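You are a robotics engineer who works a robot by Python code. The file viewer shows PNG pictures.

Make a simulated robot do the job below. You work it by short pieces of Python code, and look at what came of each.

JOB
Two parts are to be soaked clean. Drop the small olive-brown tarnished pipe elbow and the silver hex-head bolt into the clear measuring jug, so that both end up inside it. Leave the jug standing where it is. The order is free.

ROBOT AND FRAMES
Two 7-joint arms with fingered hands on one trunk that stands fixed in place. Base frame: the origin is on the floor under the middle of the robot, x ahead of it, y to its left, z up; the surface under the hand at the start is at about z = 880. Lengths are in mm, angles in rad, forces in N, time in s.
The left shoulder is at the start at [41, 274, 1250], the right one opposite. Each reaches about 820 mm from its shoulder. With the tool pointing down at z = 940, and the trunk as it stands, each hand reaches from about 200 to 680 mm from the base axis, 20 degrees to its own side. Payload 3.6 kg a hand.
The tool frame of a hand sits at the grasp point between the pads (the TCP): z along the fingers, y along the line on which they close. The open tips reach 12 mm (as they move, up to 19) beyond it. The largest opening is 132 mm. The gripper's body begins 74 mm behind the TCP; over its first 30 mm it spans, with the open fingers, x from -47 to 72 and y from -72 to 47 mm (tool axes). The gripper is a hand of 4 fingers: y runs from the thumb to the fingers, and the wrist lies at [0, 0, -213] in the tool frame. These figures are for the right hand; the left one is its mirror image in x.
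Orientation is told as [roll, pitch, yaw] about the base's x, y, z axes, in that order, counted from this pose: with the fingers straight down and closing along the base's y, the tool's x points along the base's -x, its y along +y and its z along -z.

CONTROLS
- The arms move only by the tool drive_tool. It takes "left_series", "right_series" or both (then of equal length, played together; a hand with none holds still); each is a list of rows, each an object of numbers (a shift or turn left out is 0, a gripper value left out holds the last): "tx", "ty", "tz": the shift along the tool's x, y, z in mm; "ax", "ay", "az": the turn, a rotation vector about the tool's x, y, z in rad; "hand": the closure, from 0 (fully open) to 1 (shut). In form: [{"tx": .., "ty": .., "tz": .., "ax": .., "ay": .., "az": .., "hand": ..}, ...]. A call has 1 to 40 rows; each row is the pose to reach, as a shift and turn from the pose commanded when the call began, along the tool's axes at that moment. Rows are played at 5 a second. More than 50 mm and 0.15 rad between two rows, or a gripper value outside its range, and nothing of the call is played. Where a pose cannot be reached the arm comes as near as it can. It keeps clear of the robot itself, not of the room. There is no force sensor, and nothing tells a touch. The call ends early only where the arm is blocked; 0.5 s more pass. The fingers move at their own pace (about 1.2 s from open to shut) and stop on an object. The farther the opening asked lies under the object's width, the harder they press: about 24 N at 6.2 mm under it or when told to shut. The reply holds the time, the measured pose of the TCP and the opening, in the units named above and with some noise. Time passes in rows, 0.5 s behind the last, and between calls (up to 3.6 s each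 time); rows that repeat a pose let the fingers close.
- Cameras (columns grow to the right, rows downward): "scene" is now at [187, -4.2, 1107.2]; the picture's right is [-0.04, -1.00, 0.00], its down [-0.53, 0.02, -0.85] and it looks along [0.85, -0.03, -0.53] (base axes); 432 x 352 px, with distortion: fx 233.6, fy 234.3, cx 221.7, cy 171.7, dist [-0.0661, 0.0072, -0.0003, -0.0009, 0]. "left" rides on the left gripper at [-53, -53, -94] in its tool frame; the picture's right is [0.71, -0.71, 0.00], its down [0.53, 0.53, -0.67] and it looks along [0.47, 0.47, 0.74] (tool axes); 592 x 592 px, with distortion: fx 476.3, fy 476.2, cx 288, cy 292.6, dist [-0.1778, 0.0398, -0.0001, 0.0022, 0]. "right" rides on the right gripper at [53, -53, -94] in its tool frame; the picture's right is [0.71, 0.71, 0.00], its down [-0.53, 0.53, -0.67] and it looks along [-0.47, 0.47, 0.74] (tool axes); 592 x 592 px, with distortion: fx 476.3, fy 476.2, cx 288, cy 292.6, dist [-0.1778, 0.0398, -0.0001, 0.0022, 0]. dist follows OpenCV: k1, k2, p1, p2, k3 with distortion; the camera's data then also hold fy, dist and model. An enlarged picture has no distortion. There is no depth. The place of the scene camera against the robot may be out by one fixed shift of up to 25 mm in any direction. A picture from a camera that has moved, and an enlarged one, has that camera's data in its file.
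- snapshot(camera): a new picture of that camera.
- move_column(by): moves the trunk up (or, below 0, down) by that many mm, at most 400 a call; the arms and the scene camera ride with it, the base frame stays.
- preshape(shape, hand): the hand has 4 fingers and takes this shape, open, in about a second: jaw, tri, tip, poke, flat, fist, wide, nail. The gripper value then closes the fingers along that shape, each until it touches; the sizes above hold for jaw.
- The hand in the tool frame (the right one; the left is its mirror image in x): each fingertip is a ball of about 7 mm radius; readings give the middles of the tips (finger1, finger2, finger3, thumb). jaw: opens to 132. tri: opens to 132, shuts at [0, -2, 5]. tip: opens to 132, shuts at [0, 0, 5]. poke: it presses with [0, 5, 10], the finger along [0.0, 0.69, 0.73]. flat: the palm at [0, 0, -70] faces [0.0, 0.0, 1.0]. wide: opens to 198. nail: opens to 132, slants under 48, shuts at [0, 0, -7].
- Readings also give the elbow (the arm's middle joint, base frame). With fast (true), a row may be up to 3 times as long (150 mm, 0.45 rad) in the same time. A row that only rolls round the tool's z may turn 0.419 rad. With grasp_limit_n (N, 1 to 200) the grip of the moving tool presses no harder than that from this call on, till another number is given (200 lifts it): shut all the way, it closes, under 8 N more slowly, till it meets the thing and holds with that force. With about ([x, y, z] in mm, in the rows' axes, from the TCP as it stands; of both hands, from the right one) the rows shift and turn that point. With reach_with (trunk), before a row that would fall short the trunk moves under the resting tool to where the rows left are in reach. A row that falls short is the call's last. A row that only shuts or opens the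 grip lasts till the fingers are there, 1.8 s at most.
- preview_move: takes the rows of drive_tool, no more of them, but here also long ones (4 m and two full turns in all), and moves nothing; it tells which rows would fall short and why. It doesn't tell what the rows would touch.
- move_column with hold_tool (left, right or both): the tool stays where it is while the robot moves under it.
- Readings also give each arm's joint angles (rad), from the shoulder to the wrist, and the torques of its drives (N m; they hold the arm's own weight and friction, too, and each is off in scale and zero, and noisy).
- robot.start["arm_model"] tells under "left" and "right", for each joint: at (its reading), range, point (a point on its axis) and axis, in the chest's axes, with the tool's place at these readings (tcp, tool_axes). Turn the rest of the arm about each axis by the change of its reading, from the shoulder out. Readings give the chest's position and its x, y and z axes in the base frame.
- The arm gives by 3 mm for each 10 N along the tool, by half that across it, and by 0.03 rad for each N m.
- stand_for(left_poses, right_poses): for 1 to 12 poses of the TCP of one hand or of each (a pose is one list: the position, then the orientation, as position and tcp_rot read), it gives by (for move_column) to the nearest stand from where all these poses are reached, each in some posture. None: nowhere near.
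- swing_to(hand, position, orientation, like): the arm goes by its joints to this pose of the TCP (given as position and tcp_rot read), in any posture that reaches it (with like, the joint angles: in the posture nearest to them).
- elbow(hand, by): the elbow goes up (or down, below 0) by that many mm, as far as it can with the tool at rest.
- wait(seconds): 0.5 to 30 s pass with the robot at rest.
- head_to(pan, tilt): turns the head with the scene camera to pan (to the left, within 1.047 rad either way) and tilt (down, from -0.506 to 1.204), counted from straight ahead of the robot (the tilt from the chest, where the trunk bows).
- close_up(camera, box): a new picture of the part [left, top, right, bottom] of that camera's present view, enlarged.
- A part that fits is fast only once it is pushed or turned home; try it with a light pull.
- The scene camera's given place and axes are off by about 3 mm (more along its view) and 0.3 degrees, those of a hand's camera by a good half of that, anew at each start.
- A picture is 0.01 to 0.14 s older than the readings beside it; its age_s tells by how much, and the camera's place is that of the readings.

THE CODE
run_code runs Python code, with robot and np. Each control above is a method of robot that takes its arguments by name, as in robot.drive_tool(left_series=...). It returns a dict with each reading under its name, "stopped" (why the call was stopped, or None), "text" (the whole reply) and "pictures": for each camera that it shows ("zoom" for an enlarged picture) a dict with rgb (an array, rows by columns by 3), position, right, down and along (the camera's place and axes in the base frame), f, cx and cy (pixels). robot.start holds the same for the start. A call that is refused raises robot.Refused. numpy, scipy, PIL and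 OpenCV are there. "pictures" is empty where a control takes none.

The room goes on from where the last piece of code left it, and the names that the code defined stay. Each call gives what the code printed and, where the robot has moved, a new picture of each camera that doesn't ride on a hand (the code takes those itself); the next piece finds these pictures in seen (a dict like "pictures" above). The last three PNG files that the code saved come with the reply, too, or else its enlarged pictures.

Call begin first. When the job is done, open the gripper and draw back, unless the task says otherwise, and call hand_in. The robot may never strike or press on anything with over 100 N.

Request:
begin()

```text
The code runs in /workdir/runs/start0.
t: 0.0
left_position: [417.3, 43.5, 1246.7]
left_tcp_rot: [0.0, 0.001, 0.0]
left_width: 131.9
left_shape: jaw
left_fingertips: [[-73.3, -0.2, 5.5], [0.3, 72.6, 5.3], [73.1, -0.2, 4.6], [0.2, -73.1, 5.6]]
left_joint angles: [1.96, 0.625, -1.203, 1.45, -1.141, 1.785, -0.253]
left_joint torques: [14.23, 4.96, 4.67, -1.8, -0.06, -0.1, -0.04]
left_elbow: [320.1, 308.6, 1388.5]
right_position: [411.8, -335.3, 1260.3]
right_tcp_rot: [0.0, 0.001, 0.001]
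right_width: 131.7
right_shape: jaw
right_fingertips: [[71.8, -0.9, 4.8], [-0.1, 72.1, 4.6], [-71.7, -0.2, 5.4], [-0.2, -73.0, 5.3]]
right_joint angles: [1.62, 1.33, -0.937, 1.709, -1.192, 2.011, 2.435]
right_joint torques: [12.39, 2.51, 3.58, -0.66, 0.02, 0.08, 0.05]
right_elbow: [222.6, -510.4, 1343.2]
trunk travel left (down, up): [-500.0, 176.0]
chest position: [3.8, -0.5, 1223.1]
chest axes: [[0.9999, 0.0, -0.011], [0.0, 1.0, 0.0], [0.011, 0.0, 0.9999]]
head pan, tilt: [-0.038, 0.559]
at 0 s; pictures: scene
```

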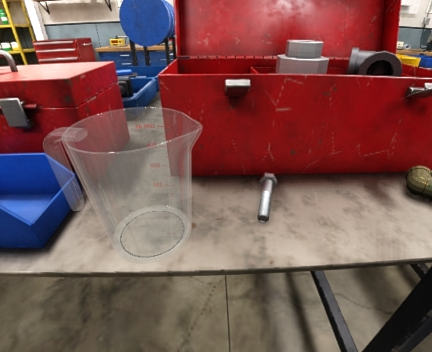

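```python
from PIL import Image
import json
print({k:v for k,v in robot.start.items() if k not in ('pictures','text')})
def save(p,name,scale=1):
    im=Image.fromarray(np.asarray(p['rgb']).astype(np.uint8))
    if scale!=1: im=im.resize((int(im.width*scale),int(im.height*scale)),Image.LANCZOS)
    im.save(name)
def info(p): return {k:v for k,v in p.items() if k!='rgb'}
L=robot.snapshot(camera='left'); R=robot.snapshot(camera='right'); S=robot.snapshot(camera='scene')
save(L['pictures']['left'],'l.png'); save(R['pictures']['right'],'r.png'); save(S['pictures']['scene'],'s.png',2.5)
print(info(L['pictures']['left'])); print(info(R['pictures']['right'])); print(info(S['pictures']['scene']))
```

```text
{'stopped': None, 't': 0.0, 'left_position': [417.3, 43.5, 1246.7], 'left_tcp_rot': [0.0, 0.001, 0.0], 'left_width': 131.9, 'left_shape': 'jaw', 'left_fingertips': [[-73.3, -0.2, 5.5], [0.3, 72.6, 5.3], [73.1, -0.2, 4.6], [0.2, -73.1, 5.6]], 'left_joint angles': [1.96, 0.625, -1.203, 1.45, -1.141, 1.785, -0.253], 'left_joint torques': [14.23, 4.96, 4.67, -1.8, -0.06, -0.1, -0.04], 'left_elbow': [320.1, 308.6, 1388.5], 'right_position': [411.8, -335.3, 1260.3], 'right_tcp_rot': [0.0, 0.001, 0.001], 'right_width': 131.7, 'right_shape': 'jaw', 'right_fingertips': [[71.8, -0.9, 4.8], [-0.1, 72.1, 4.6], [-71.7, -0.2, 5.4], [-0.2, -73.0, 5.3]], 'right_joint angles': [1.62, 1.33, -0.937, 1.709, -1.192, 2.011, 2.435], 'right_joint torques': [12.39, 2.51, 3.58, -0.66, 0.02, 0.08, 0.05], 'right_elbow': [222.6, -510.4, 1343.2], 'trunk travel left (down, up)': [-500.0, 176.0], 'chest position': [3.8, -0.5, 1223.1], 'chest axes': [[0.9999, 0.0, -0.011], [0.0, 1.0, 0.0], [0.011, 0.0, 0.9999]], 'head pan, tilt': [-0.038, 0.559], 'arm_model': {'left': {'at': [1.96018, 0.62465, -1.20288, 1.45037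, -1.14162, 1.78547, -0.25342], 'range': [[-1.15192, 2.96706], [-0.40143, 2.56563], [-2.56563, 2.56563], [0.03491, 2.51327], [-2.86234, 2.86234], [-2.00713, 2.00713], [-3.00197, 3.00197]], 'point': [[18.9, 214.6, 1.5], [37.5, 274.5, 28.0], [119.5, 293.0, 69.1], [315.0, 307.9, 169.7], [362.2, 229.9, 201.7], [409.8, 44.7, 244.0], [410.4, 44.7, 189.0]], 'axis': [[0.0003, -0.9554, -0.2955], [-0.3804, -0.2734, 0.8835], [-0.8764, -0.1984, -0.4387], [0.4611, -0.0834, -0.8834], [-0.243, 0.9457, -0.2161], [0.9679, 0.2511, 0.0104], [-0.0109, 0.0004, 0.9999]], 'slides': [False, False, False, False, False, False, False], 'tcp': [412.1, 44.6, 31.2], 'tool_axes': [[-0.9999, -0.0003, -0.0109], [-0.0003, 1.0, -0.0004], [0.0109, -0.0004, -0.9999]]}, 'right': {'at': [1.62019, 1.33012, -0.93707, 1.7092, -1.19206, 2.01097, 2.43404], 'range': [[-1.15192, 2.96706], [-0.40143, 2.56563], [-2.56563, 2.56563], [0.03491, 2.51327], [-2.86234, 2.86234], [-2.00713, 2.00713], [-3.00197, 3.00197]], 'point': [[18.9, -214.5, 1.5], [39.0, -276.3, 21.7], [87.0, -352.3, 47.7], [218.5, -512.6, 122.3], [289.8, -470.3, 172.2], [404.0, -335.7, 256.9], [404.6, -335.7, 201.9]], 'axis': [[-0.0003, -0.9553, 0.2956], [0.0502, -0.2952, -0.9541], [0.5138, -0.8116, 0.2781], [-0.5476, -0.0607, 0.8345], [0.5832, 0.6875, 0.4328], [-0.7599, 0.6499, -0.0083], [0.0111, 0.0002, -0.9999]], 'slides': [False, False, False, False, False, False, False], 'tcp': [406.3, -335.7, 44.0], 'tool_axes': [[-0.9999, 0.0, -0.0111], [0.0, 1.0, 0.0002], [0.0111, 0.0002, -0.9999]]}}}
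{'position': array([ 470.8,   -9.5, 1341.7]), 'right': array([-7.078e-01, -7.064e-01,  2.000e-04]), 'down': array([-0.5252,  0.5265,  0.6685]), 'along': array([-0.4724,  0.4731, -0.7437]), 'f': 476.3, 'cx': 288.0, 'cy': 292.6, 'fy': 476.2, 'dist': array([-1.778e-01,  3.980e-02, -1.000e-04,  2.200e-03,  0.000e+00]), 'model': 'radial', 'age_s': 0.04}
{'position': array([ 357.8, -389. , 1353.5]), 'right': array([-0.7069,  0.7073,  0.0012]), 'down': array([0.526 , 0.5243, 0.6697]), 'along': array([ 0.473 ,  0.474 , -0.7427]), 'f': 476.3, 'cx': 288.0, 'cy': 292.6, 'fy': 476.2, 'dist': array([-1.778e-01,  3.980e-02, -1.000e-04,  2.200e-03,  0.000e+00]), 'model': 'radial', 'age_s': 0.03}
{'position': array([ 187. ,   -4.2, 1107.2]), 'right': array([-0.0381, -0.9993,  0.    ]), 'down': array([-0.5297,  0.0202, -0.848 ]), 'along': array([ 0.8474, -0.0323, -0.53  ]), 'f': 233.6, 'cx': 221.7, 'cy': 171.7, 'fy': 234.3, 'dist': array([-0.0661,  0.0072, -0.0003, -0.0009,  0.    ]), 'model': 'radial', 'age_s': 0.035}
at 0 s; pictures: l.png, r.png, s.png
```

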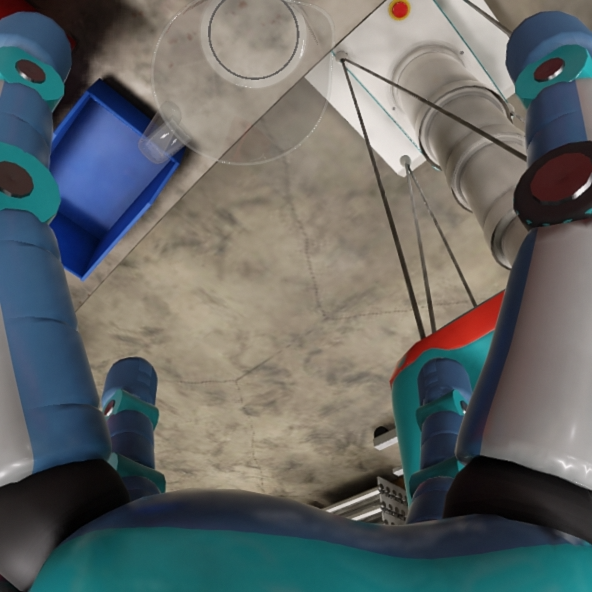

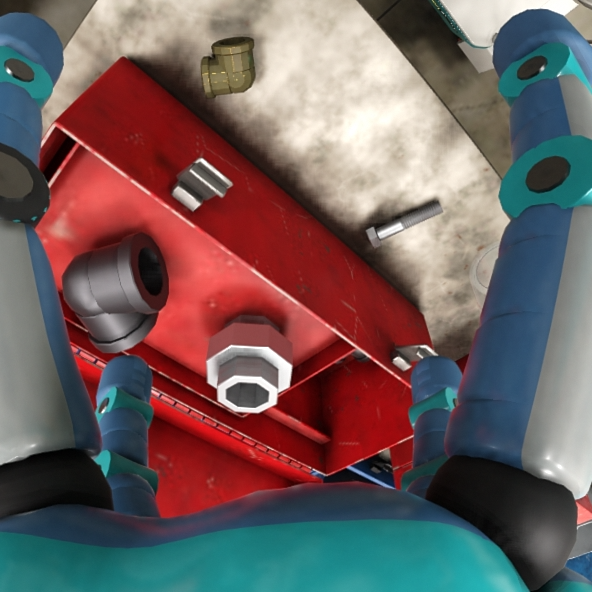

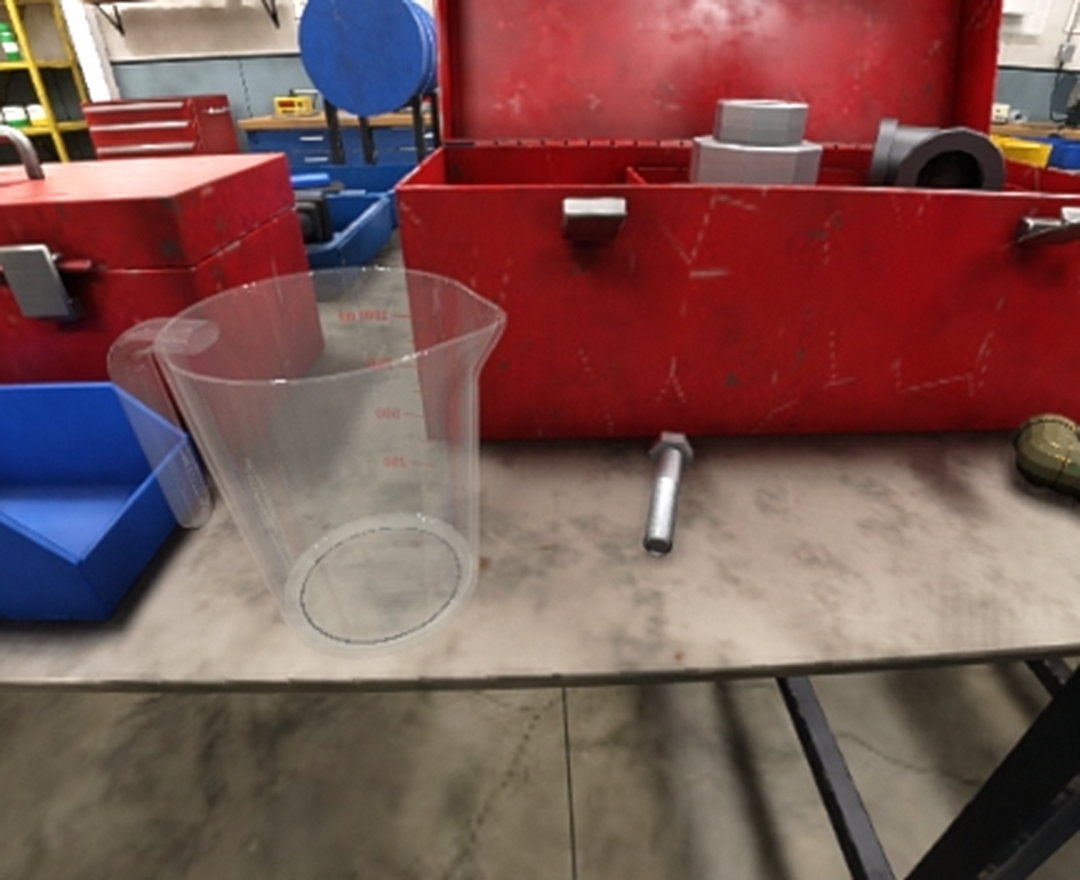

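```python
import cv2
from scipy.spatial.transform import Rotation as Rot
np.set_printoptions(precision=2,suppress=True,linewidth=150)
def ray(p,u,v):
    K=np.array([[p['f'],0,p['cx']],[0,p.get('fy',p['f']),p['cy']],[0,0,1.]])
    d=np.array(p['dist'],float) if p.get('dist') is not None else np.zeros(5)
    xy=cv2.undistortPointsIter(np.array([[[u,v]]],float),K,d,None,None,(3,100,1e-9))[0,0]
    r=np.array(p['along'])+xy[0]*np.array(p['right'])+xy[1]*np.array(p['down'])
    return np.array(p['position'],float), r/np.linalg.norm(r)
def onz(p,u,v,z):
    o,r=ray(p,u,v); return o+r*(z-o[2])/r[2]
def tri(*obs):
    A=np.zeros((3,3)); b=np.zeros(3); rs=[]
    for p,u,v in obs:
        o,r=ray(p,u,v); M=np.eye(3)-np.outer(r,r); A+=M; b+=M@o; rs.append((o,M))
    x=np.linalg.solve(A,b)
    return x,[round(float(np.linalg.norm(M@(x-o))),1) for o,M in rs]
def proj(p,X):
    X=np.atleast_2d(np.array(X,float))-np.array(p['position'])
    C=np.stack([X@np.array(p['right']),X@np.array(p['down']),X@np.array(p['along'])],1)
    K=np.array([[p['f'],0,p['cx']],[0,p.get('fy',p['f']),p['cy']],[0,0,1.]])
    d=np.array(p['dist'],float) if p.get('dist') is not None else np.zeros(5)
    return cv2.projectPoints(C.reshape(-1,1,3),np.zeros(3),np.zeros(3),K,d)[0].reshape(-1,2)
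L0=L['pictures']['left'];R0=R['pictures']['right'];S0=S['pictures']['scene']
print('bolt head',tri((R0,373,237),(S0,268.5,179)))
print('bolt tip',tri((R0,440,207),(S0,263,219)))
print('elbow',onz(R0,228,68,895))
print('jug bottom',tri((L0,254,35),(S0,152,234)))
z=robot.close_up(camera='right',box=[180,20,280,120]); save(z['pictures']['zoom'],'z1.png'); Z1=z['pictures']['zoom']; print(info(Z1),Z1['rgb'].shape)
z=robot.close_up(camera='right',box=[350,170,460,280]); save(z['pictures']['zoom'],'z2.png'); Z2=z['pictures']['zoom']
h=robot.head_to(pan=-0.6,tilt=0.6)
print(h['text'])
S1=h['pictures']['scene']; save(S1,'s.png',2.5)
```

```text
bolt head (array([512.85, -91.88, 892.51]), [5.8, 5.8])
bolt tip (array([430.76, -66.32, 883.27]), [8.4, 8.4])
elbow [ 488.97 -337.03  895.  ]
jug bottom (array([420.62,  86.08, 860.16]), [0.9, 0.9])
{'position': array([ 357.8, -389. , 1353.5]), 'right': array([-0.71,  0.71,  0.  ]), 'down': array([0.53, 0.52, 0.67]), 'along': array([ 0.47,  0.47, -0.74]), 'f': 2414.5, 'cx': 613.1, 'cy': 1488.3, 'age_s': 0.03} (592, 592, 3)
t: 1.4
left_position: [417.4, 43.4, 1246.3]
left_tcp_rot: [0.0, 0.001, 0.0]
left_width: 131.9
left_shape: jaw
left_fingertips: [[-73.3, -0.2, 5.5], [0.3, 72.6, 5.3], [73.1, -0.2, 4.6], [0.2, -73.1, 5.6]]
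left_joint angles: [1.96, 0.623, -1.203, 1.45, -1.141, 1.785, -0.255]
left_joint torques: [13.99, 5.27, 4.84, -1.73, -0.06, -0.08, -0.01]
left_elbow: [320.1, 308.6, 1388.5]
right_position: [411.9, -335.8, 1260.6]
right_tcp_rot: [0.0, 0.003, 0.001]
right_width: 131.7
right_shape: jaw
right_fingertips: [[71.8, -0.9, 4.8], [-0.1, 72.1, 4.6], [-71.7, -0.2, 5.4], [-0.2, -73.0, 5.3]]
right_joint angles: [1.618, 1.33, -0.937, 1.71, -1.192, 2.009, 2.435]
right_joint torques: [12.57, 2.38, 3.59, -0.55, 0.02, 0.1, 0.06]
right_elbow: [223.6, -511.6, 1343.9]
trunk travel left (down, up): [-500.0, 176.0]
chest position: [3.8, -0.5, 1223.1]
chest axes: [[0.9999, 0.0, -0.011], [0.0, 1.0, 0.0], [0.011, 0.0, 0.9999]]
head pan, tilt: [-0.599, 0.602]
Traceback (most recent call last):
  File "code2", line 34, in <module>
    S1=h['pictures']['scene']; save(S1,'s.png',2.5)
       ~~~~~~~~~~~~~^^^^^^^^^
KeyError: 'scene'
at 1 s; pictures: scene, z1.png, z2.png
```

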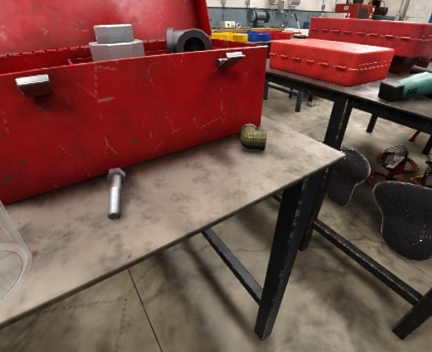

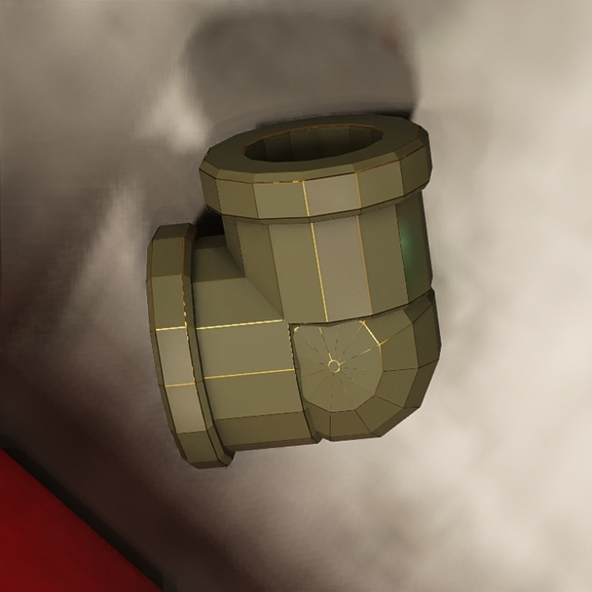

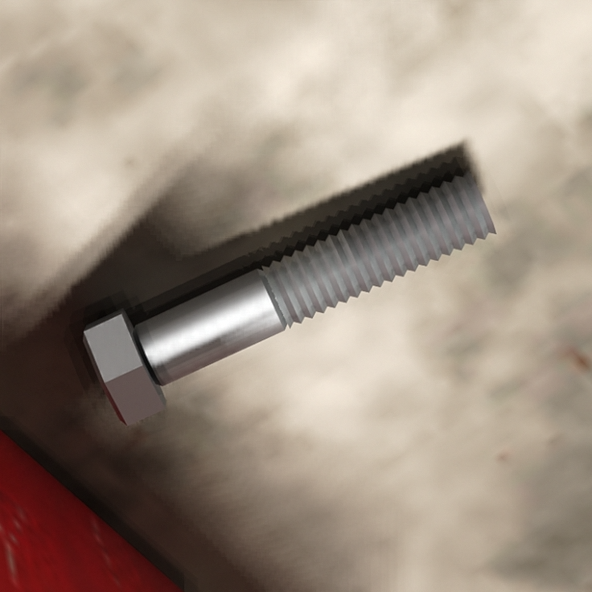

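```python
R0m=np.diag([-1.,1,-1])
def rpy2R(r): return Rot.from_euler('xyz',r).as_matrix()@R0m
def R2rpy(M): return Rot.from_matrix(M@R0m.T).as_euler('xyz')
state={'r':h}
def cur(hand):
    r=state['r']; return np.array(r[hand+'_position'],float), rpy2R(r[hand+'_tcp_rot'])
def brief(r,hand='right'):
    print('t',r['t'],'stopped',r['stopped'],'pos',r[hand+'_position'],'rot',r[hand+'_tcp_rot'],'w',r[hand+'_width'],'q',r[hand+'_joint angles'],'elbow',r[hand+'_elbow'])
def mkrows(hand,p,M,step=35,astep=0.11,g=None,start=None,minn=1):
    p0,M0=cur(hand) if start is None else start
    d=M0.T@(np.array(p,float)-p0); rv=Rot.from_matrix(M0.T@M).as_rotvec()
    n=max(minn,int(np.ceil(np.linalg.norm(d)/step)),int(np.ceil(np.linalg.norm(rv)/astep)))
    rows=[]
    for i in range(1,n+1):
        s=i/n
        row=dict(tx=d[0]*s,ty=d[1]*s,tz=d[2]*s,ax=rv[0]*s,ay=rv[1]*s,az=rv[2]*s)
        row={k:float(v) for k,v in row.items()}
        if g is not None: row['hand']=float(g)
        rows.append(row)
    return rows
def goto(hand,p,M=None,step=35,astep=0.11,g=None,**kw):
    if M is None: M=cur(hand)[1]
    M=np.array(M,float)
    if M.shape==(3,): M=rpy2R(M)
    rows=mkrows(hand,p,M,step,astep,g)
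    assert len(rows)<=40,len(rows)
    r=robot.drive_tool(**{hand+'_series':rows},**kw); state['r']=r; brief(r,hand); return r
def prev(hand,p,M):
    M=np.array(M,float)
    if M.shape==(3,): M=rpy2R(M)
    rows=mkrows(hand,p,M,50,0.15)
    r=robot.preview_move(**{hand+'_series':rows}); print(r['text']); return r
def snap(c,name=None,scale=1):
    r=robot.snapshot(camera=c); p=r['pictures'][c]
    if name: save(p,name,scale)
    return p
def zoom(c,box,name=None):
    p=robot.close_up(camera=c,box=[int(b) for b in box])['pictures']['zoom']
    if name: save(p,name)
    return p
S1=seen['scene']
goto('right',[320,-400,1150],[0,0,0])
R1=snap('right','r1.png',1.6)
goto('right',[330,-230,1150],[0,0,0])
R2=snap('right','r2.png',1.6)
```

```text
t 3.4 stopped None pos [319.3, -399.9, 1150.7] rot [0.0, 0.003, 0.001] w 131.7 q [1.438, 1.82, -1.119, 2.19, -1.162, 1.628, 2.302] elbow [85.8, -572.0, 1338.5]
t 4.9 stopped None pos [330.7, -228.8, 1151.2] rot [-0.004, -0.009, -0.002] w 131.7 q [1.604, 1.269, -1.091, 2.239, -1.178, 1.655, 2.927] elbow [241.9, -501.1, 1332.8]
at 5 s; pictures: scene, r1.png, r2.png
```

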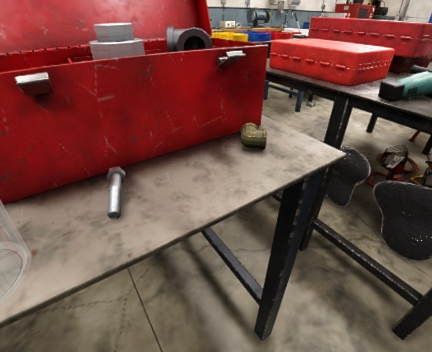

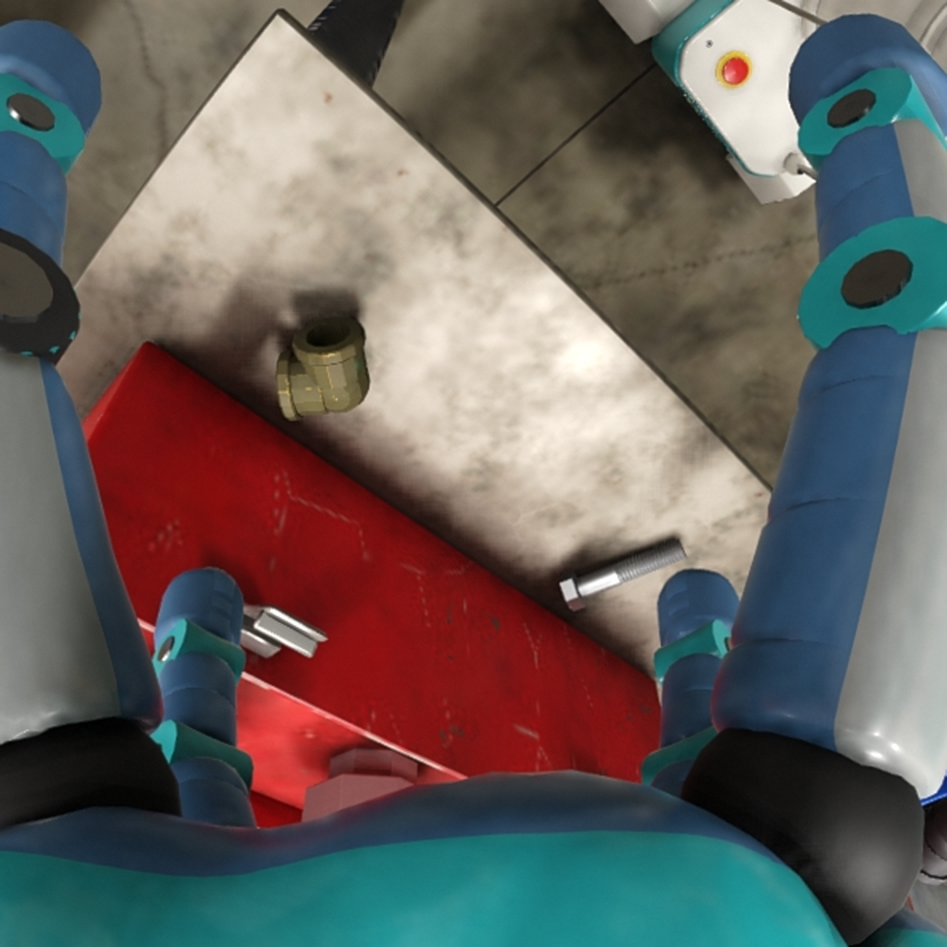

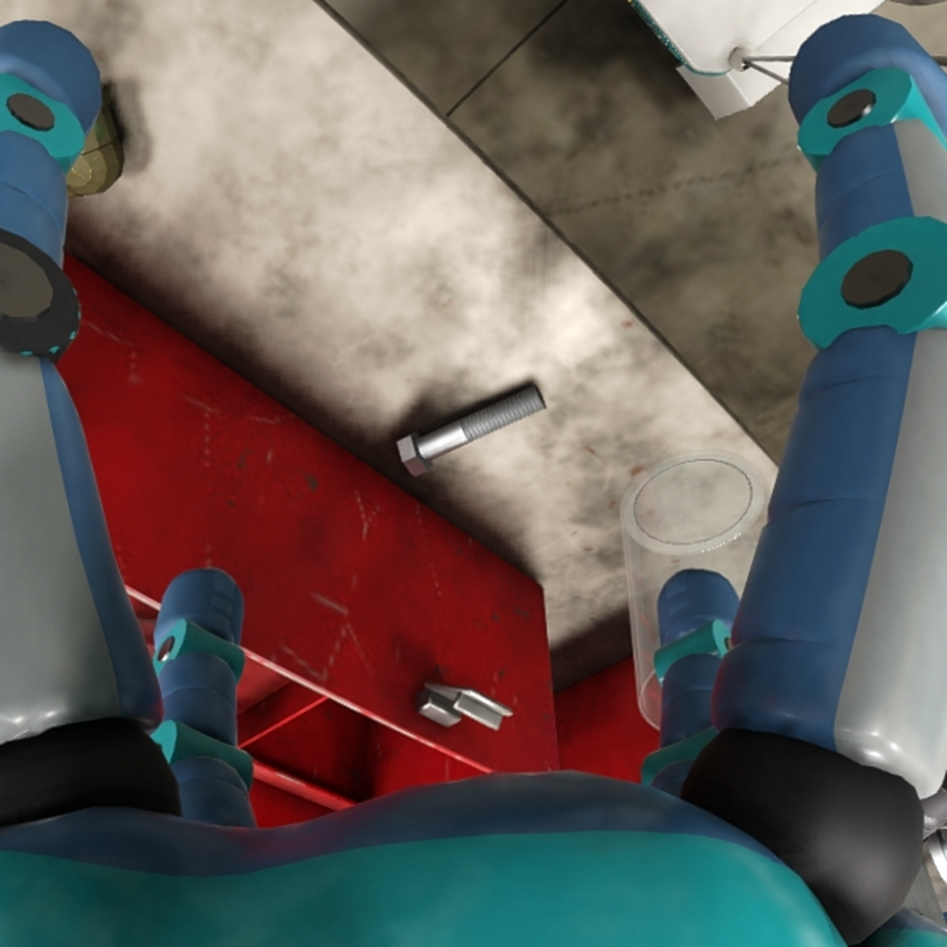

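```python
k=1/1.6
def o(p,u,v): return (p,u*k-0.2,v*k-0.2)
print('bolt head',tri((R0,373,237),o(R1,572,594),o(R2,413,454)))
print('bolt tip',tri((R0,440,207),o(R1,682,549),o(R2,540,398)))
print('elbow top of ball',tri((Z1,333,366),o(R1,338,396),o(R2,82,180)))
print('elbow top of ball',tri((Z1,333,366),o(R1,338,396)))
print('box right bottom corner',tri((R0,123,57),o(R1,148,341)))
print('box left bottom corner',tri((R0,421,311),o(R2,542,587),o(R1,657,679)))
print('box right top corner',onz(R0,54,123,1050))
print('rust spot', tri((Z2,580,359),o(R2,637,470)))
print('latch right tip',tri((R0,232,183),o(R1,327,638)), tri((R0,200,158),o(R1,271,606)))
print('latch left tip',tri((R0,432,350),o(R2,513,712)))
print('jug bottom',tri((L0,254,35),o(R2,693,501)))
for z in (870,880):
  print('edge',onz(*o(R1,281,10),z),onz(*o(R1,770,490),z),onz(*o(R2,315,0),z),onz(*o(R2,778,470),z))
  print('boxfoot',onz(*o(R1,148,341),z),onz(*o(R1,400,500),z),onz(*o(R2,542,587),z),onz(*o(R2,70,252),z))
Z3=zoom('right',[230,215,360,320],'z3.png')
Z4=zoom('right',[370,260,500,480],'z4.png')
Z5=zoom('left',[130,0,350,190],'z5.png')
```

```text
bolt head (array([517.11, -87.74, 893.26]), [0.9, 0.5, 0.5])
bolt tip (array([437.37, -59.3 , 883.09]), [0.9, 0.7, 0.8])
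elbow top of ball (array([ 490.83, -325.59,  905.85]), [1.2, 1.5, 2.7])
elbow top of ball (array([ 490.12, -325.81,  904.27]), [0.0, 0.0])
box right bottom corner (array([ 557.9 , -419.85,  873.43]), [0.9, 0.9])
box left bottom corner (array([552.01,  73.4 , 880.37]), [2.6, 3.3, 2.2])
box right top corner [ 553.83 -419.88 1050.  ]
rust spot (array([452.37,  55.53, 830.19]), [13.8, 13.8])
latch right tip (array([ 508.9 , -296.27, 1041.28]), [0.2, 0.2]) (array([ 511.01, -325.94, 1038.61]), [0.5, 0.5])
latch left tip (array([ 512.4 ,  -17.03, 1036.76]), [6.2, 6.2])
jug bottom (array([422.66,  83.08, 878.61]), [0.3, 0.3])
edge [ 363.33 -471.24  870.  ] [364.58 -52.04 870.  ] [ 365.36 -291.39  870.  ] [367.27 108.62 870.  ]
boxfoot [ 561.09 -420.34  870.  ] [ 551.75 -226.92  870.  ] [563.3   87.69 870.  ] [ 559.96 -314.2   870.  ]
edge [ 360.71 -470.78  880.  ] [361.93 -62.82 880.  ] [ 363.   -291.14  880.  ] [364.86  98.2  880.  ]
boxfoot [ 553.17 -421.24  880.  ] [ 544.07 -233.01  880.  ] [555.66  77.83 880.  ] [ 552.41 -313.33  880.  ]
at 5 s; pictures: z3.png, z4.png, z5.png
```

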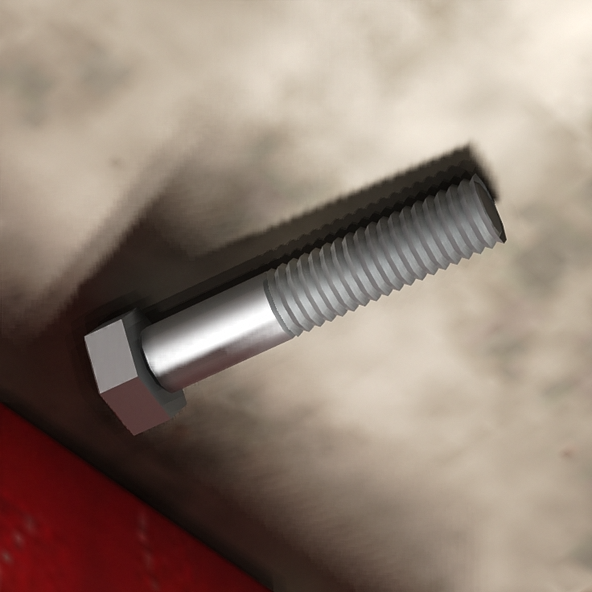

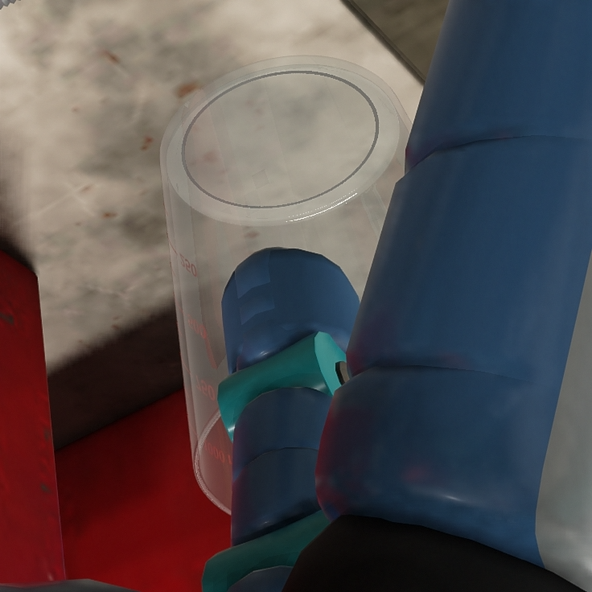

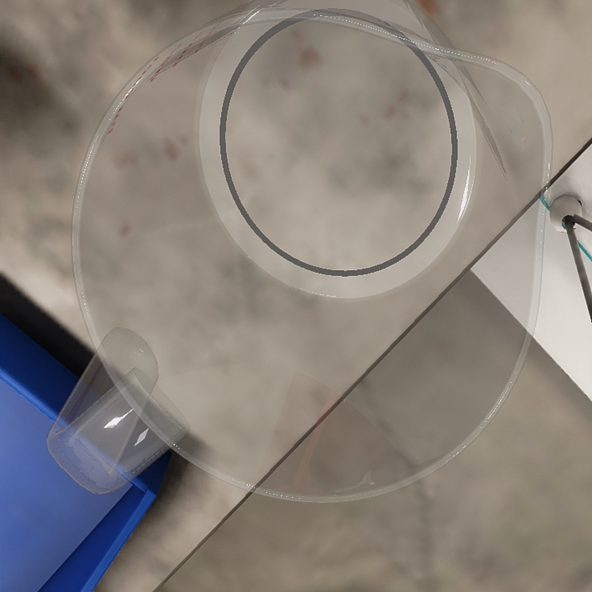

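```python
def circ(P):
    P=np.array(P)[:,:2]; A=np.c_[2*P,np.ones(len(P))]; b=(P**2).sum(1); s=np.linalg.lstsq(A,b,rcond=None)[0]
    r=np.sqrt(s[2]+s[0]**2+s[1]**2); return s[:2],round(r,1),np.round(np.linalg.norm(P-s[:2],axis=1)-r,1)
ring5=[(222,140),(456,150),(345,274),(330,11),(250,55),(260,235),(425,240),(420,55)]
ring4=[(183,150),(378,125),(300,72),(255,207),(215,95),(340,180)]
for z in (870,875,880,885):
    print(z,circ([onz(Z5,u,v,z) for u,v in ring5]),circ([onz(Z4,u,v,z) for u,v in ring4]))
rim5=[(75,240),(100,135),(170,45),(290,12),(110,380),(200,465),(320,498),(430,470),(505,395)]
for z in (1020,1030,1040,1050,1060):
    print(z,circ([onz(Z5,u,v,z) for u,v in rim5]), onz(Z5,530,80,z))
print('spout',tri((Z5,530,75),(S0,202,127)))
print('bolt: tip',tri((Z2,486,204),(Z3,491,210)),'thread start',tri((Z2,272,299),(Z3,277,307)))
print('head corner a',tri((Z2,84,331),(Z3,84,338)),'b',tri((Z2,104,380),(Z3,100,393)),'c',tri((Z2,126,424),(Z3,133,435)),'d',tri((Z2,124,312),(Z3,122,318)),'e',tri((Z2,144,364),(Z3,137,376)))
print('rust',tri((Z2,502,457),(Z3,567,453)),tri((Z2,130,161),(Z3,116,162)))
for nm,(u,v) in dict(openA=(315,143),Aleft=(200,170),Aright=(431,145),Btop=(160,228),Bbot=(205,467),ball=(333,366),outer=(410,410)).items():
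    print(nm,onz(Z1,u,v,892))
```

```text
870 (array([420.9 ,  85.45]), np.float64(41.7), array([ 0.2, -0.1, -0.4,  0.3, -0.2, -0.1,  0.5, -0.4])) (array([427.95,  93.53]), np.float64(41.5), array([-0.7,  0.7, -0.7,  0.7,  0.8, -0.9]))
875 (array([421.43,  84.45]), np.float64(41.2), array([ 0.2, -0.1, -0.4,  0.3, -0.2, -0.1,  0.5, -0.4])) (array([425.93,  88.52]), np.float64(41.0), array([-0.7,  0.7, -0.7,  0.7,  0.8, -0.9]))
880 (array([421.97,  83.44]), np.float64(40.8), array([ 0.2, -0.1, -0.4,  0.3, -0.2, -0.1,  0.5, -0.4])) (array([423.92,  83.51]), np.float64(40.4), array([-0.7,  0.7, -0.7,  0.7,  0.8, -0.9]))
885 (array([422.5 ,  82.43]), np.float64(40.4), array([ 0.2, -0.1, -0.4,  0.3, -0.2, -0.1,  0.5, -0.4])) (array([421.9 ,  78.51]), np.float64(39.9), array([-0.7,  0.7, -0.7,  0.7,  0.8, -0.9]))
1020 (array([421.75,  84.78]), np.float64(60.1), array([-0.4, -0.7,  0.5, -0. ,  1.1, -0. , -0.6, -0. ,  0.3])) [ 415.28   12.29 1020.  ]
1030 (array([423.29,  81.84]), np.float64(58.2), array([-0.4, -0.7,  0.5, -0. ,  1. , -0. , -0.6, -0. ,  0.2])) [ 417.02   11.61 1030.  ]
1040 (array([424.82,  78.9 ]), np.float64(56.3), array([-0.4, -0.7,  0.5, -0. ,  1. , -0. , -0.6, -0. ,  0.2])) [ 418.75   10.93 1040.  ]
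1050 (array([426.35,  75.96]), np.float64(54.5), array([-0.4, -0.7,  0.4, -0. ,  1. , -0. , -0.6, -0. ,  0.2])) [ 420.49   10.25 1050.  ]
1060 (array([427.89,  73.02]), np.float64(52.6), array([-0.4, -0.6,  0.4, -0. ,  0.9, -0. , -0.5, -0. ,  0.2])) [ 422.22    9.56 1060.  ]
spout (array([ 415.92,    9.55, 1018.88]), [2.1, 2.1])
bolt: tip (array([433.82, -64.13, 892.16]), [0.5, 0.5]) thread start (array([480.67, -79.06, 895.7 ]), [0.2, 0.2])
head corner a (array([ 515.82, -102.  ,  895.72]), [0.2, 0.2]) b (array([517.22, -95.25, 906.71]), [0.1, 0.1]) c (array([521.41, -81.95, 906.45]), [0.2, 0.2]) d (array([506.23, -99.74, 895.52]), [0.4, 0.4]) e (array([507.85, -93.1 , 907.38]), [0.3, 0.3])
rust (array([472.07,   7.58, 881.56]), [0.3, 0.3]) (array([ 484.86, -121.94,  882.31]), [0.3, 0.3])
openA [ 468.3 -349.9  892. ]
Aleft [ 485.5  -361.22  892.  ]
Aright [ 454.49 -335.64  892.  ]
Btop [ 497.67 -360.44  892.  ]
Bbot [ 524.19 -329.33  892.  ]
ball [ 493.74 -324.1   892.  ]
outer [ 489.6  -309.11  892.  ]
at 5 s; pictures: none, as the robot has not moved
```

```python
r=robot.head_to(pan=-0.95,tilt=-0.3); state['r']=r
def grip(g,hand='right',n=1,**kw):
    r=robot.drive_tool(**{hand+'_series':[{'hand':float(g)}]*n},**kw); state['r']=r
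    print(r[hand+'_shape'],g,'w',r[hand+'_width'],r[hand+'_fingertips'],r['stopped']); return r
ims=[]
for sh in ('tri','nail','jaw'):
    r=robot.preshape(shape=sh,hand='right'); state['r']=r; print(sh,r['right_fingertips'])
    grip(0.4); grip(0.72)
    p=snap('scene'); q=snap('right')
    ims.append(np.hstack([cv2.resize(p['rgb'],(727,592),interpolation=cv2.INTER_CUBIC),q['rgb']]))
    Image.fromarray(ims[-1]).save(sh+'.png')
SH=p
```

```text
tri [[71.8, -0.9, 4.8], [-0.1, 72.1, 4.6], [-71.7, -0.2, 5.4], [-0.2, -73.0, 5.3]]
tri 0.4 w 77.7 [[44.7, -0.2, 6.4], [-0.5, 45.1, 6.2], [-44.5, 0.1, 6.4], [-0.2, -46.2, 4.9]] None
tri 0.72 w 37.1 [[23.6, -0.3, 4.7], [-0.2, 23.7, 5.6], [-25.0, 0.1, 4.6], [-0.4, -24.9, 5.2]] None
nail [[88.9, -0.1, -4.4], [-0.2, 72.1, 4.7], [-88.9, -0.5, -4.1], [0.1, -71.2, 6.0]]
nail 0.4 w 79.7 [[96.4, -0.2, -9.1], [0.1, 44.5, 6.3], [-96.1, 0.1, -9.0], [-0.1, -46.8, 6.0]] None
nail 0.72 w 36.2 [[92.5, -0.1, -5.4], [0.3, 24.1, -7.6], [-92.9, -0.7, -5.8], [0.4, -25.1, -6.0]] None
jaw [[73.2, -0.2, 4.3], [0.3, 72.8, 6.2], [-73.2, -0.3, 4.7], [0.2, -71.0, 5.8]]
jaw 0.4 w 80.6 [[45.3, -0.1, 5.2], [-0.6, 43.4, 5.0], [-44.5, 0.3, 4.5], [-0.5, -48.9, 5.5]] None
jaw 0.72 w 37.6 [[24.3, 0.5, 5.2], [0.3, 24.1, 5.2], [-23.9, -0.7, 5.2], [-0.5, -24.2, 5.0]] None
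at 18 s; pictures: scene, tri.png, nail.png, jaw.png
```

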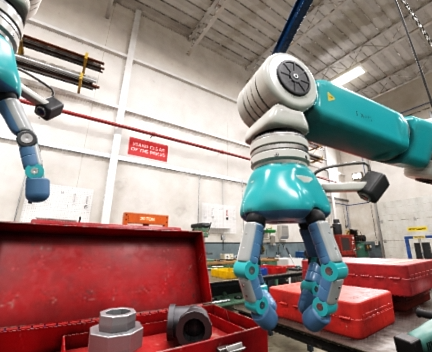

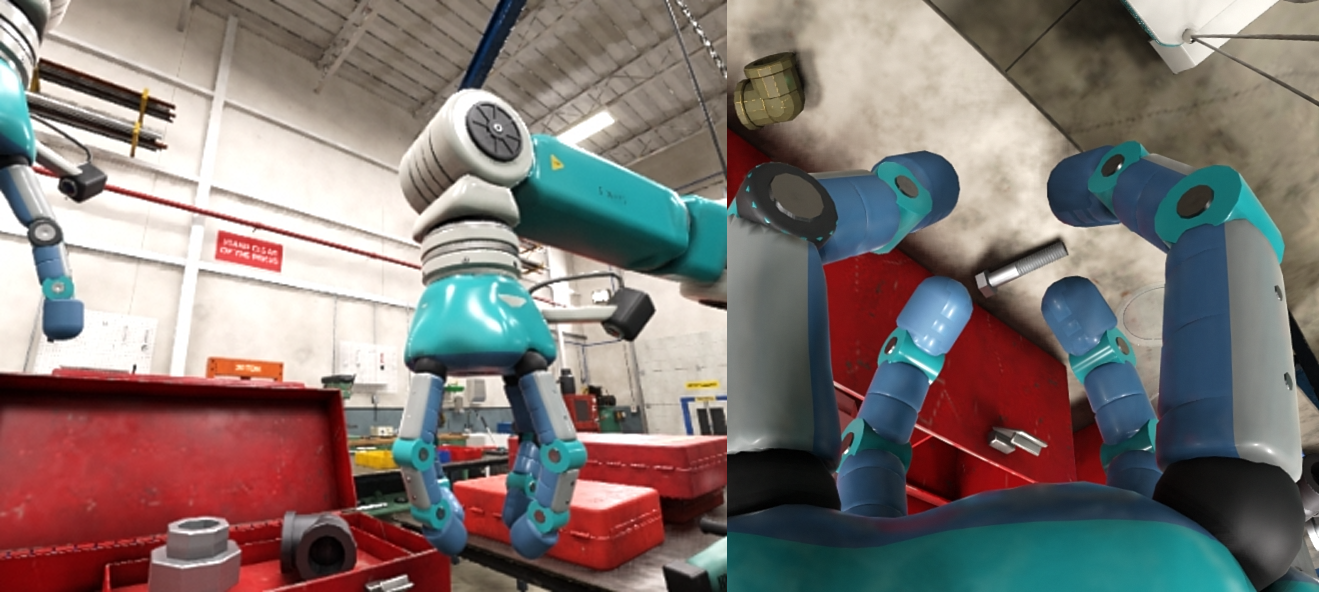

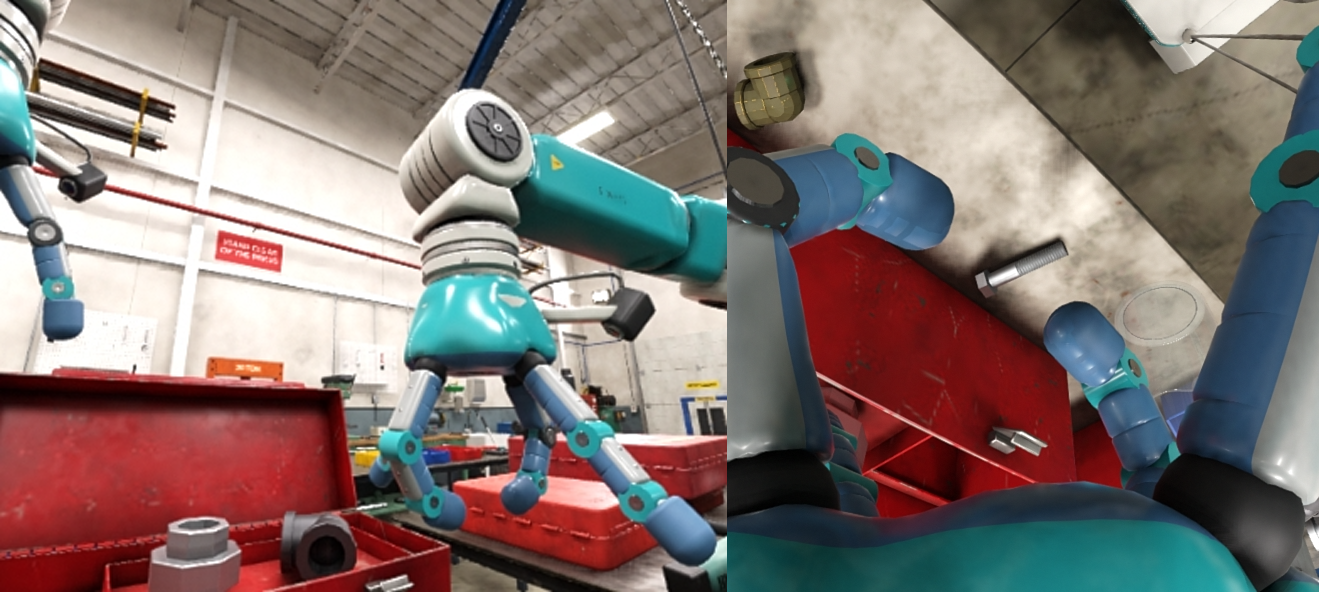

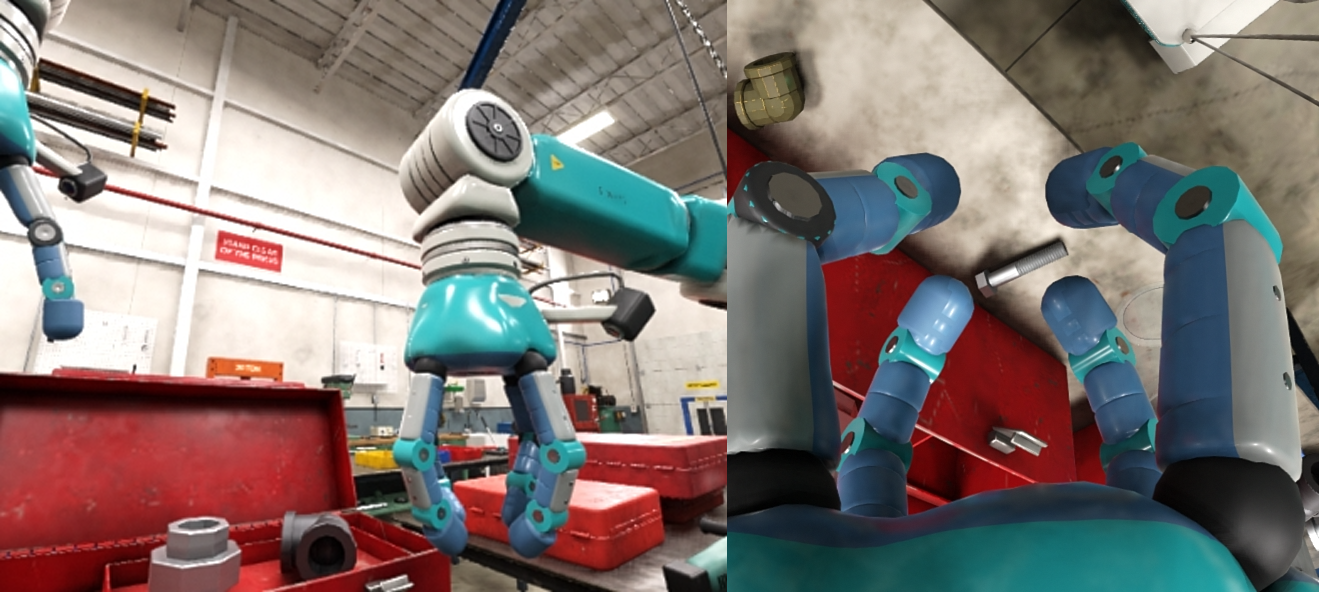

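```python
def zat(c,X,half,name=None):
    p=snap(c); u,v=proj(p,X)[0]; n=p['rgb'].shape
    u=min(max(u,half),n[1]-half); v=min(max(v,half),n[0]-half)
    return zoom(c,[u-half,v-half,u+half,v+half],name)
E=[490,-333,897]
Za=zat('right',E,55); La=zat('right',[525,-32,1035],50)
grip(0.0)
goto('right',[350,-400,1110],[0,0,0])
Zb=zat('right',E,60); Lb=zat('right',[525,-311,1035],55)
goto('right',[400,-330,1130],[0,-0.0,0.0])
Zc=zat('right',E,70); Lc=zat('right',[525,-311,1035],70)
Image.fromarray(np.hstack([Za['rgb'],Zb['rgb'],Zc['rgb']])).save('a.png')
Image.fromarray(np.hstack([La['rgb'],Lb['rgb'],Lc['rgb']])).save('b.png')
r=robot.head_to(pan=-0.55,tilt=0.45); state['r']=r
```

```text
jaw 0.0 w 131.9 [[72.7, 0.3, 5.1], [-0.6, 73.2, 5.0], [-73.3, -0.3, 5.3], [-0.3, -72.3, 4.9]] None
t 21.6 stopped None pos [348.3, -400.6, 1110.2] rot [0.004, -0.001, 0.0] w 132.0 q [1.295, 1.73, -1.094, 2.133, -1.272, 1.555, 2.293] elbow [113.5, -571.9, 1322.5]
t 22.8 stopped None pos [401.3, -328.4, 1130.1] rot [-0.004, 0.004, 0.0] w 132.0 q [1.422, 1.412, -1.1, 1.99, -1.307, 1.67, 2.487] elbow [206.3, -535.4, 1310.6]
at 24 s; pictures: scene, a.png, b.png
```

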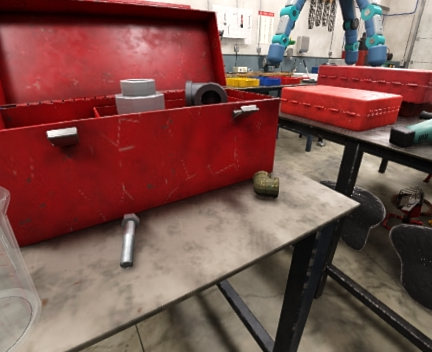

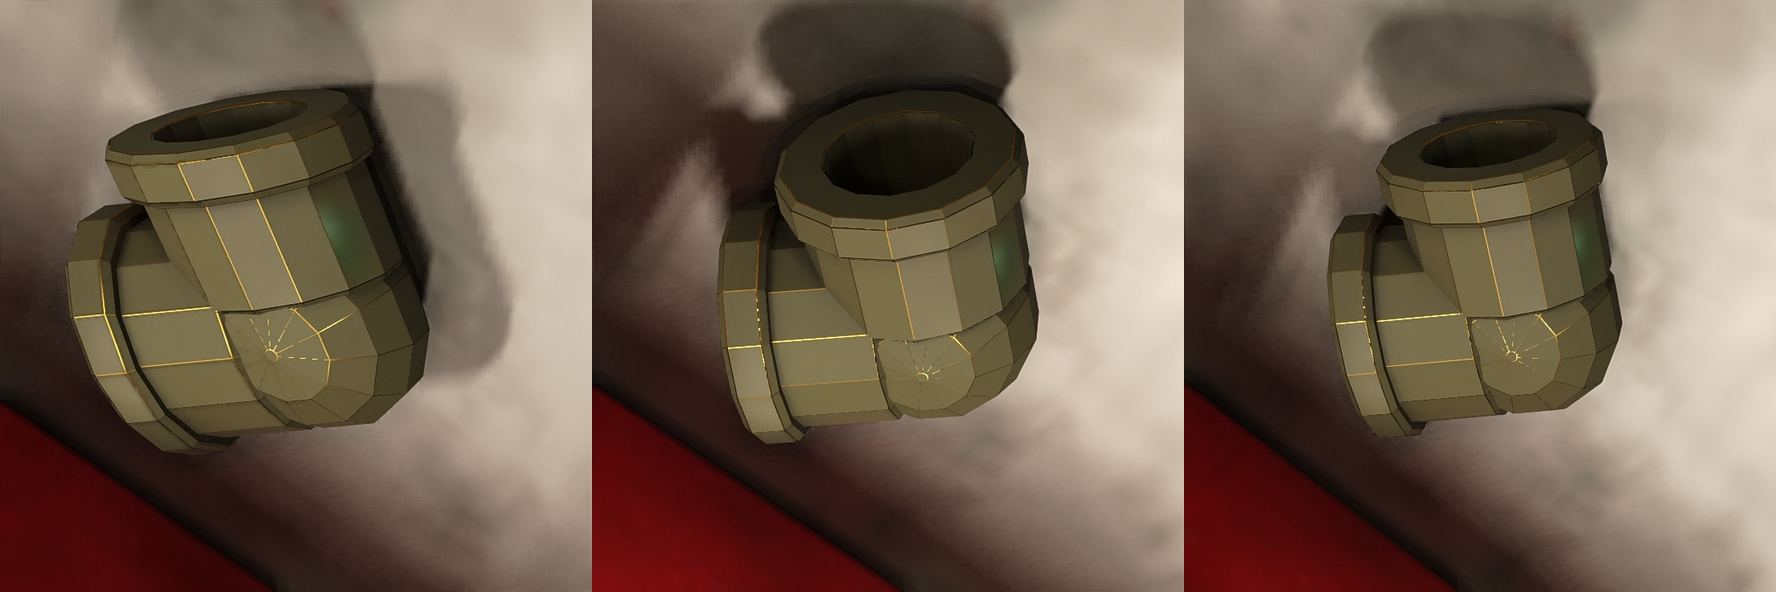

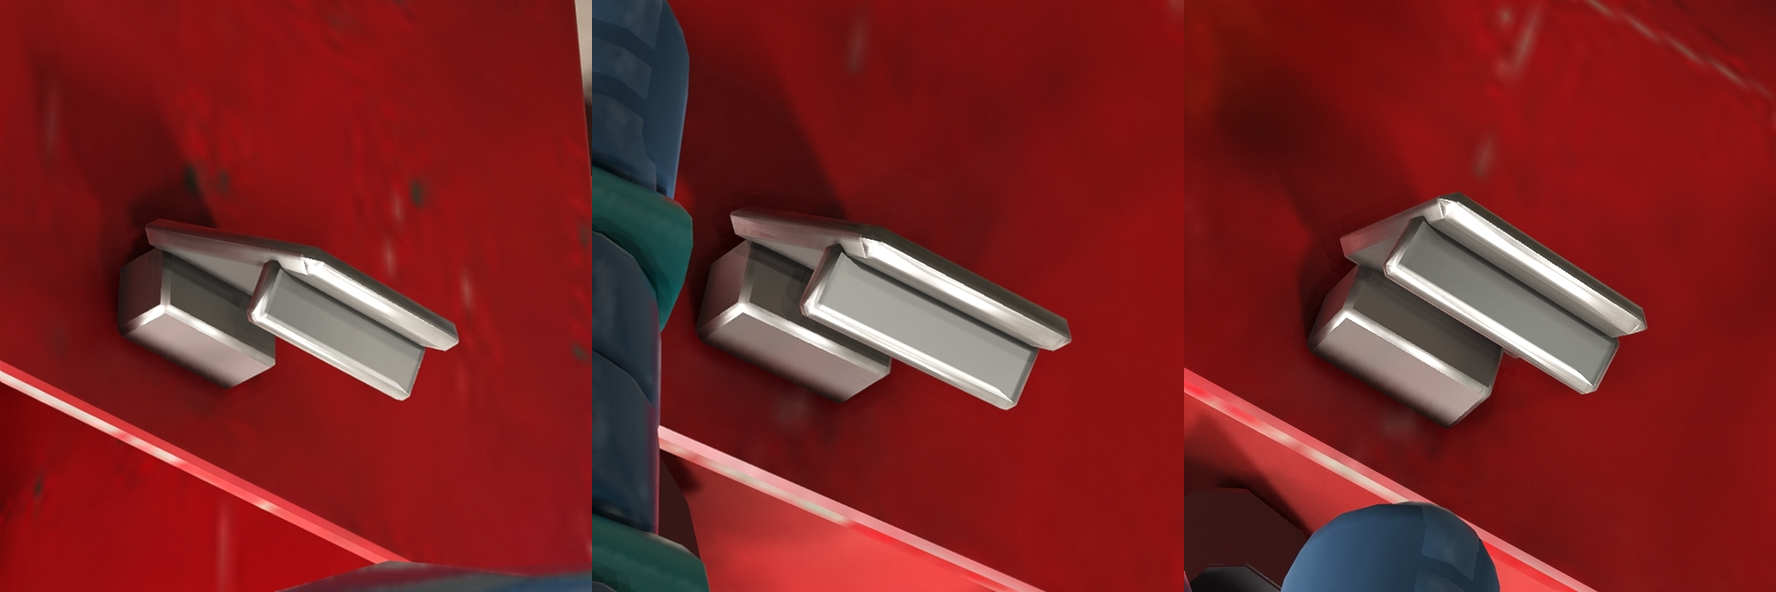

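```python
W=592
def T(a,b,c,d=None):
    obs=[]
    if a: obs.append((Za,*a))
    if b: obs.append((Zb,b[0]-W,b[1]))
    if c: obs.append((Zc,c[0]-2*W,c[1]))
    if d: obs.append((Z1,*d))
    return tri(*obs)
print('pole',T((272,355),(922,376),(1512,356),(333,366)))
print('open A centre',T((229,120),(898,153),(1488,144),(314,143)))
print('A flange top',T((237,155),(885,222),(1472,190),(303,181)))
print('B flange top',T((75,317),(728,348),(1336,323),(157,329)))
print('latch R',tri((Lb,1070-W,335),(Lc,1646-2*W,320)),tri((Lb,868-W,236),(Lc,1445-2*W,203)),tri((Lb,733-W,213),(Lc,1342-2*W,240)),tri((Lb,1010-W,407),(Lc,1587-2*W,392)))
for z in (1038,1042): print('latch L',onz(La,458,337,z),onz(La,310,260,z))
for z in (900,):
  for nm,(u,v) in dict(Aleft=(1378,170),Aright=(1607,150),Btop=(1335,220),Bbot=(1380,435),Bbot2=(1425,425),ballbot=(1530,411),ballR=(1622,320),outer=(1595,390)).items():
    print(nm,onz(Zc,u-2*W,v,z))
```

```text
pole (array([ 486.17, -328.34,  915.85]), [0.6, 0.2, 0.3, 1.0])
open A centre (array([ 466.32, -351.73,  899.06]), [0.6, 0.3, 0.3, 1.2])
A flange top (array([ 470.96, -348.74,  905.01]), [3.6, 2.6, 1.6, 0.0])
B flange top (array([ 502.86, -353.57,  916.17]), [0.5, 0.2, 0.4, 1.0])
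latch R (array([ 506.68, -297.29, 1043.41]), [0.2, 0.2]) (array([ 509.43, -326.54, 1041.69]), [0.0, 0.0]) (array([ 542.39, -327.31, 1022.91]), [0.0, 0.0]) (array([ 518.09, -297.08, 1048.48]), [0.1, 0.1])
latch L [ 513.15  -10.55 1038.  ] [ 514.04  -40.9  1038.  ]
latch L [ 508.54  -15.87 1042.  ] [ 509.42  -45.63 1042.  ]
Aleft [ 482.87 -362.92  900.  ]
Aright [ 452.23 -337.05  900.  ]
Btop [ 495.35 -363.28  900.  ]
Bbot [ 523.5  -333.92  900.  ]
Bbot2 [ 515.73 -329.06  900.  ]
ballbot [ 499.34 -316.69  900.  ]
ballR [ 473.42 -315.82  900.  ]
outer [ 487.37 -310.68  900.  ]
at 24 s; pictures: none, as the robot has not moved
```

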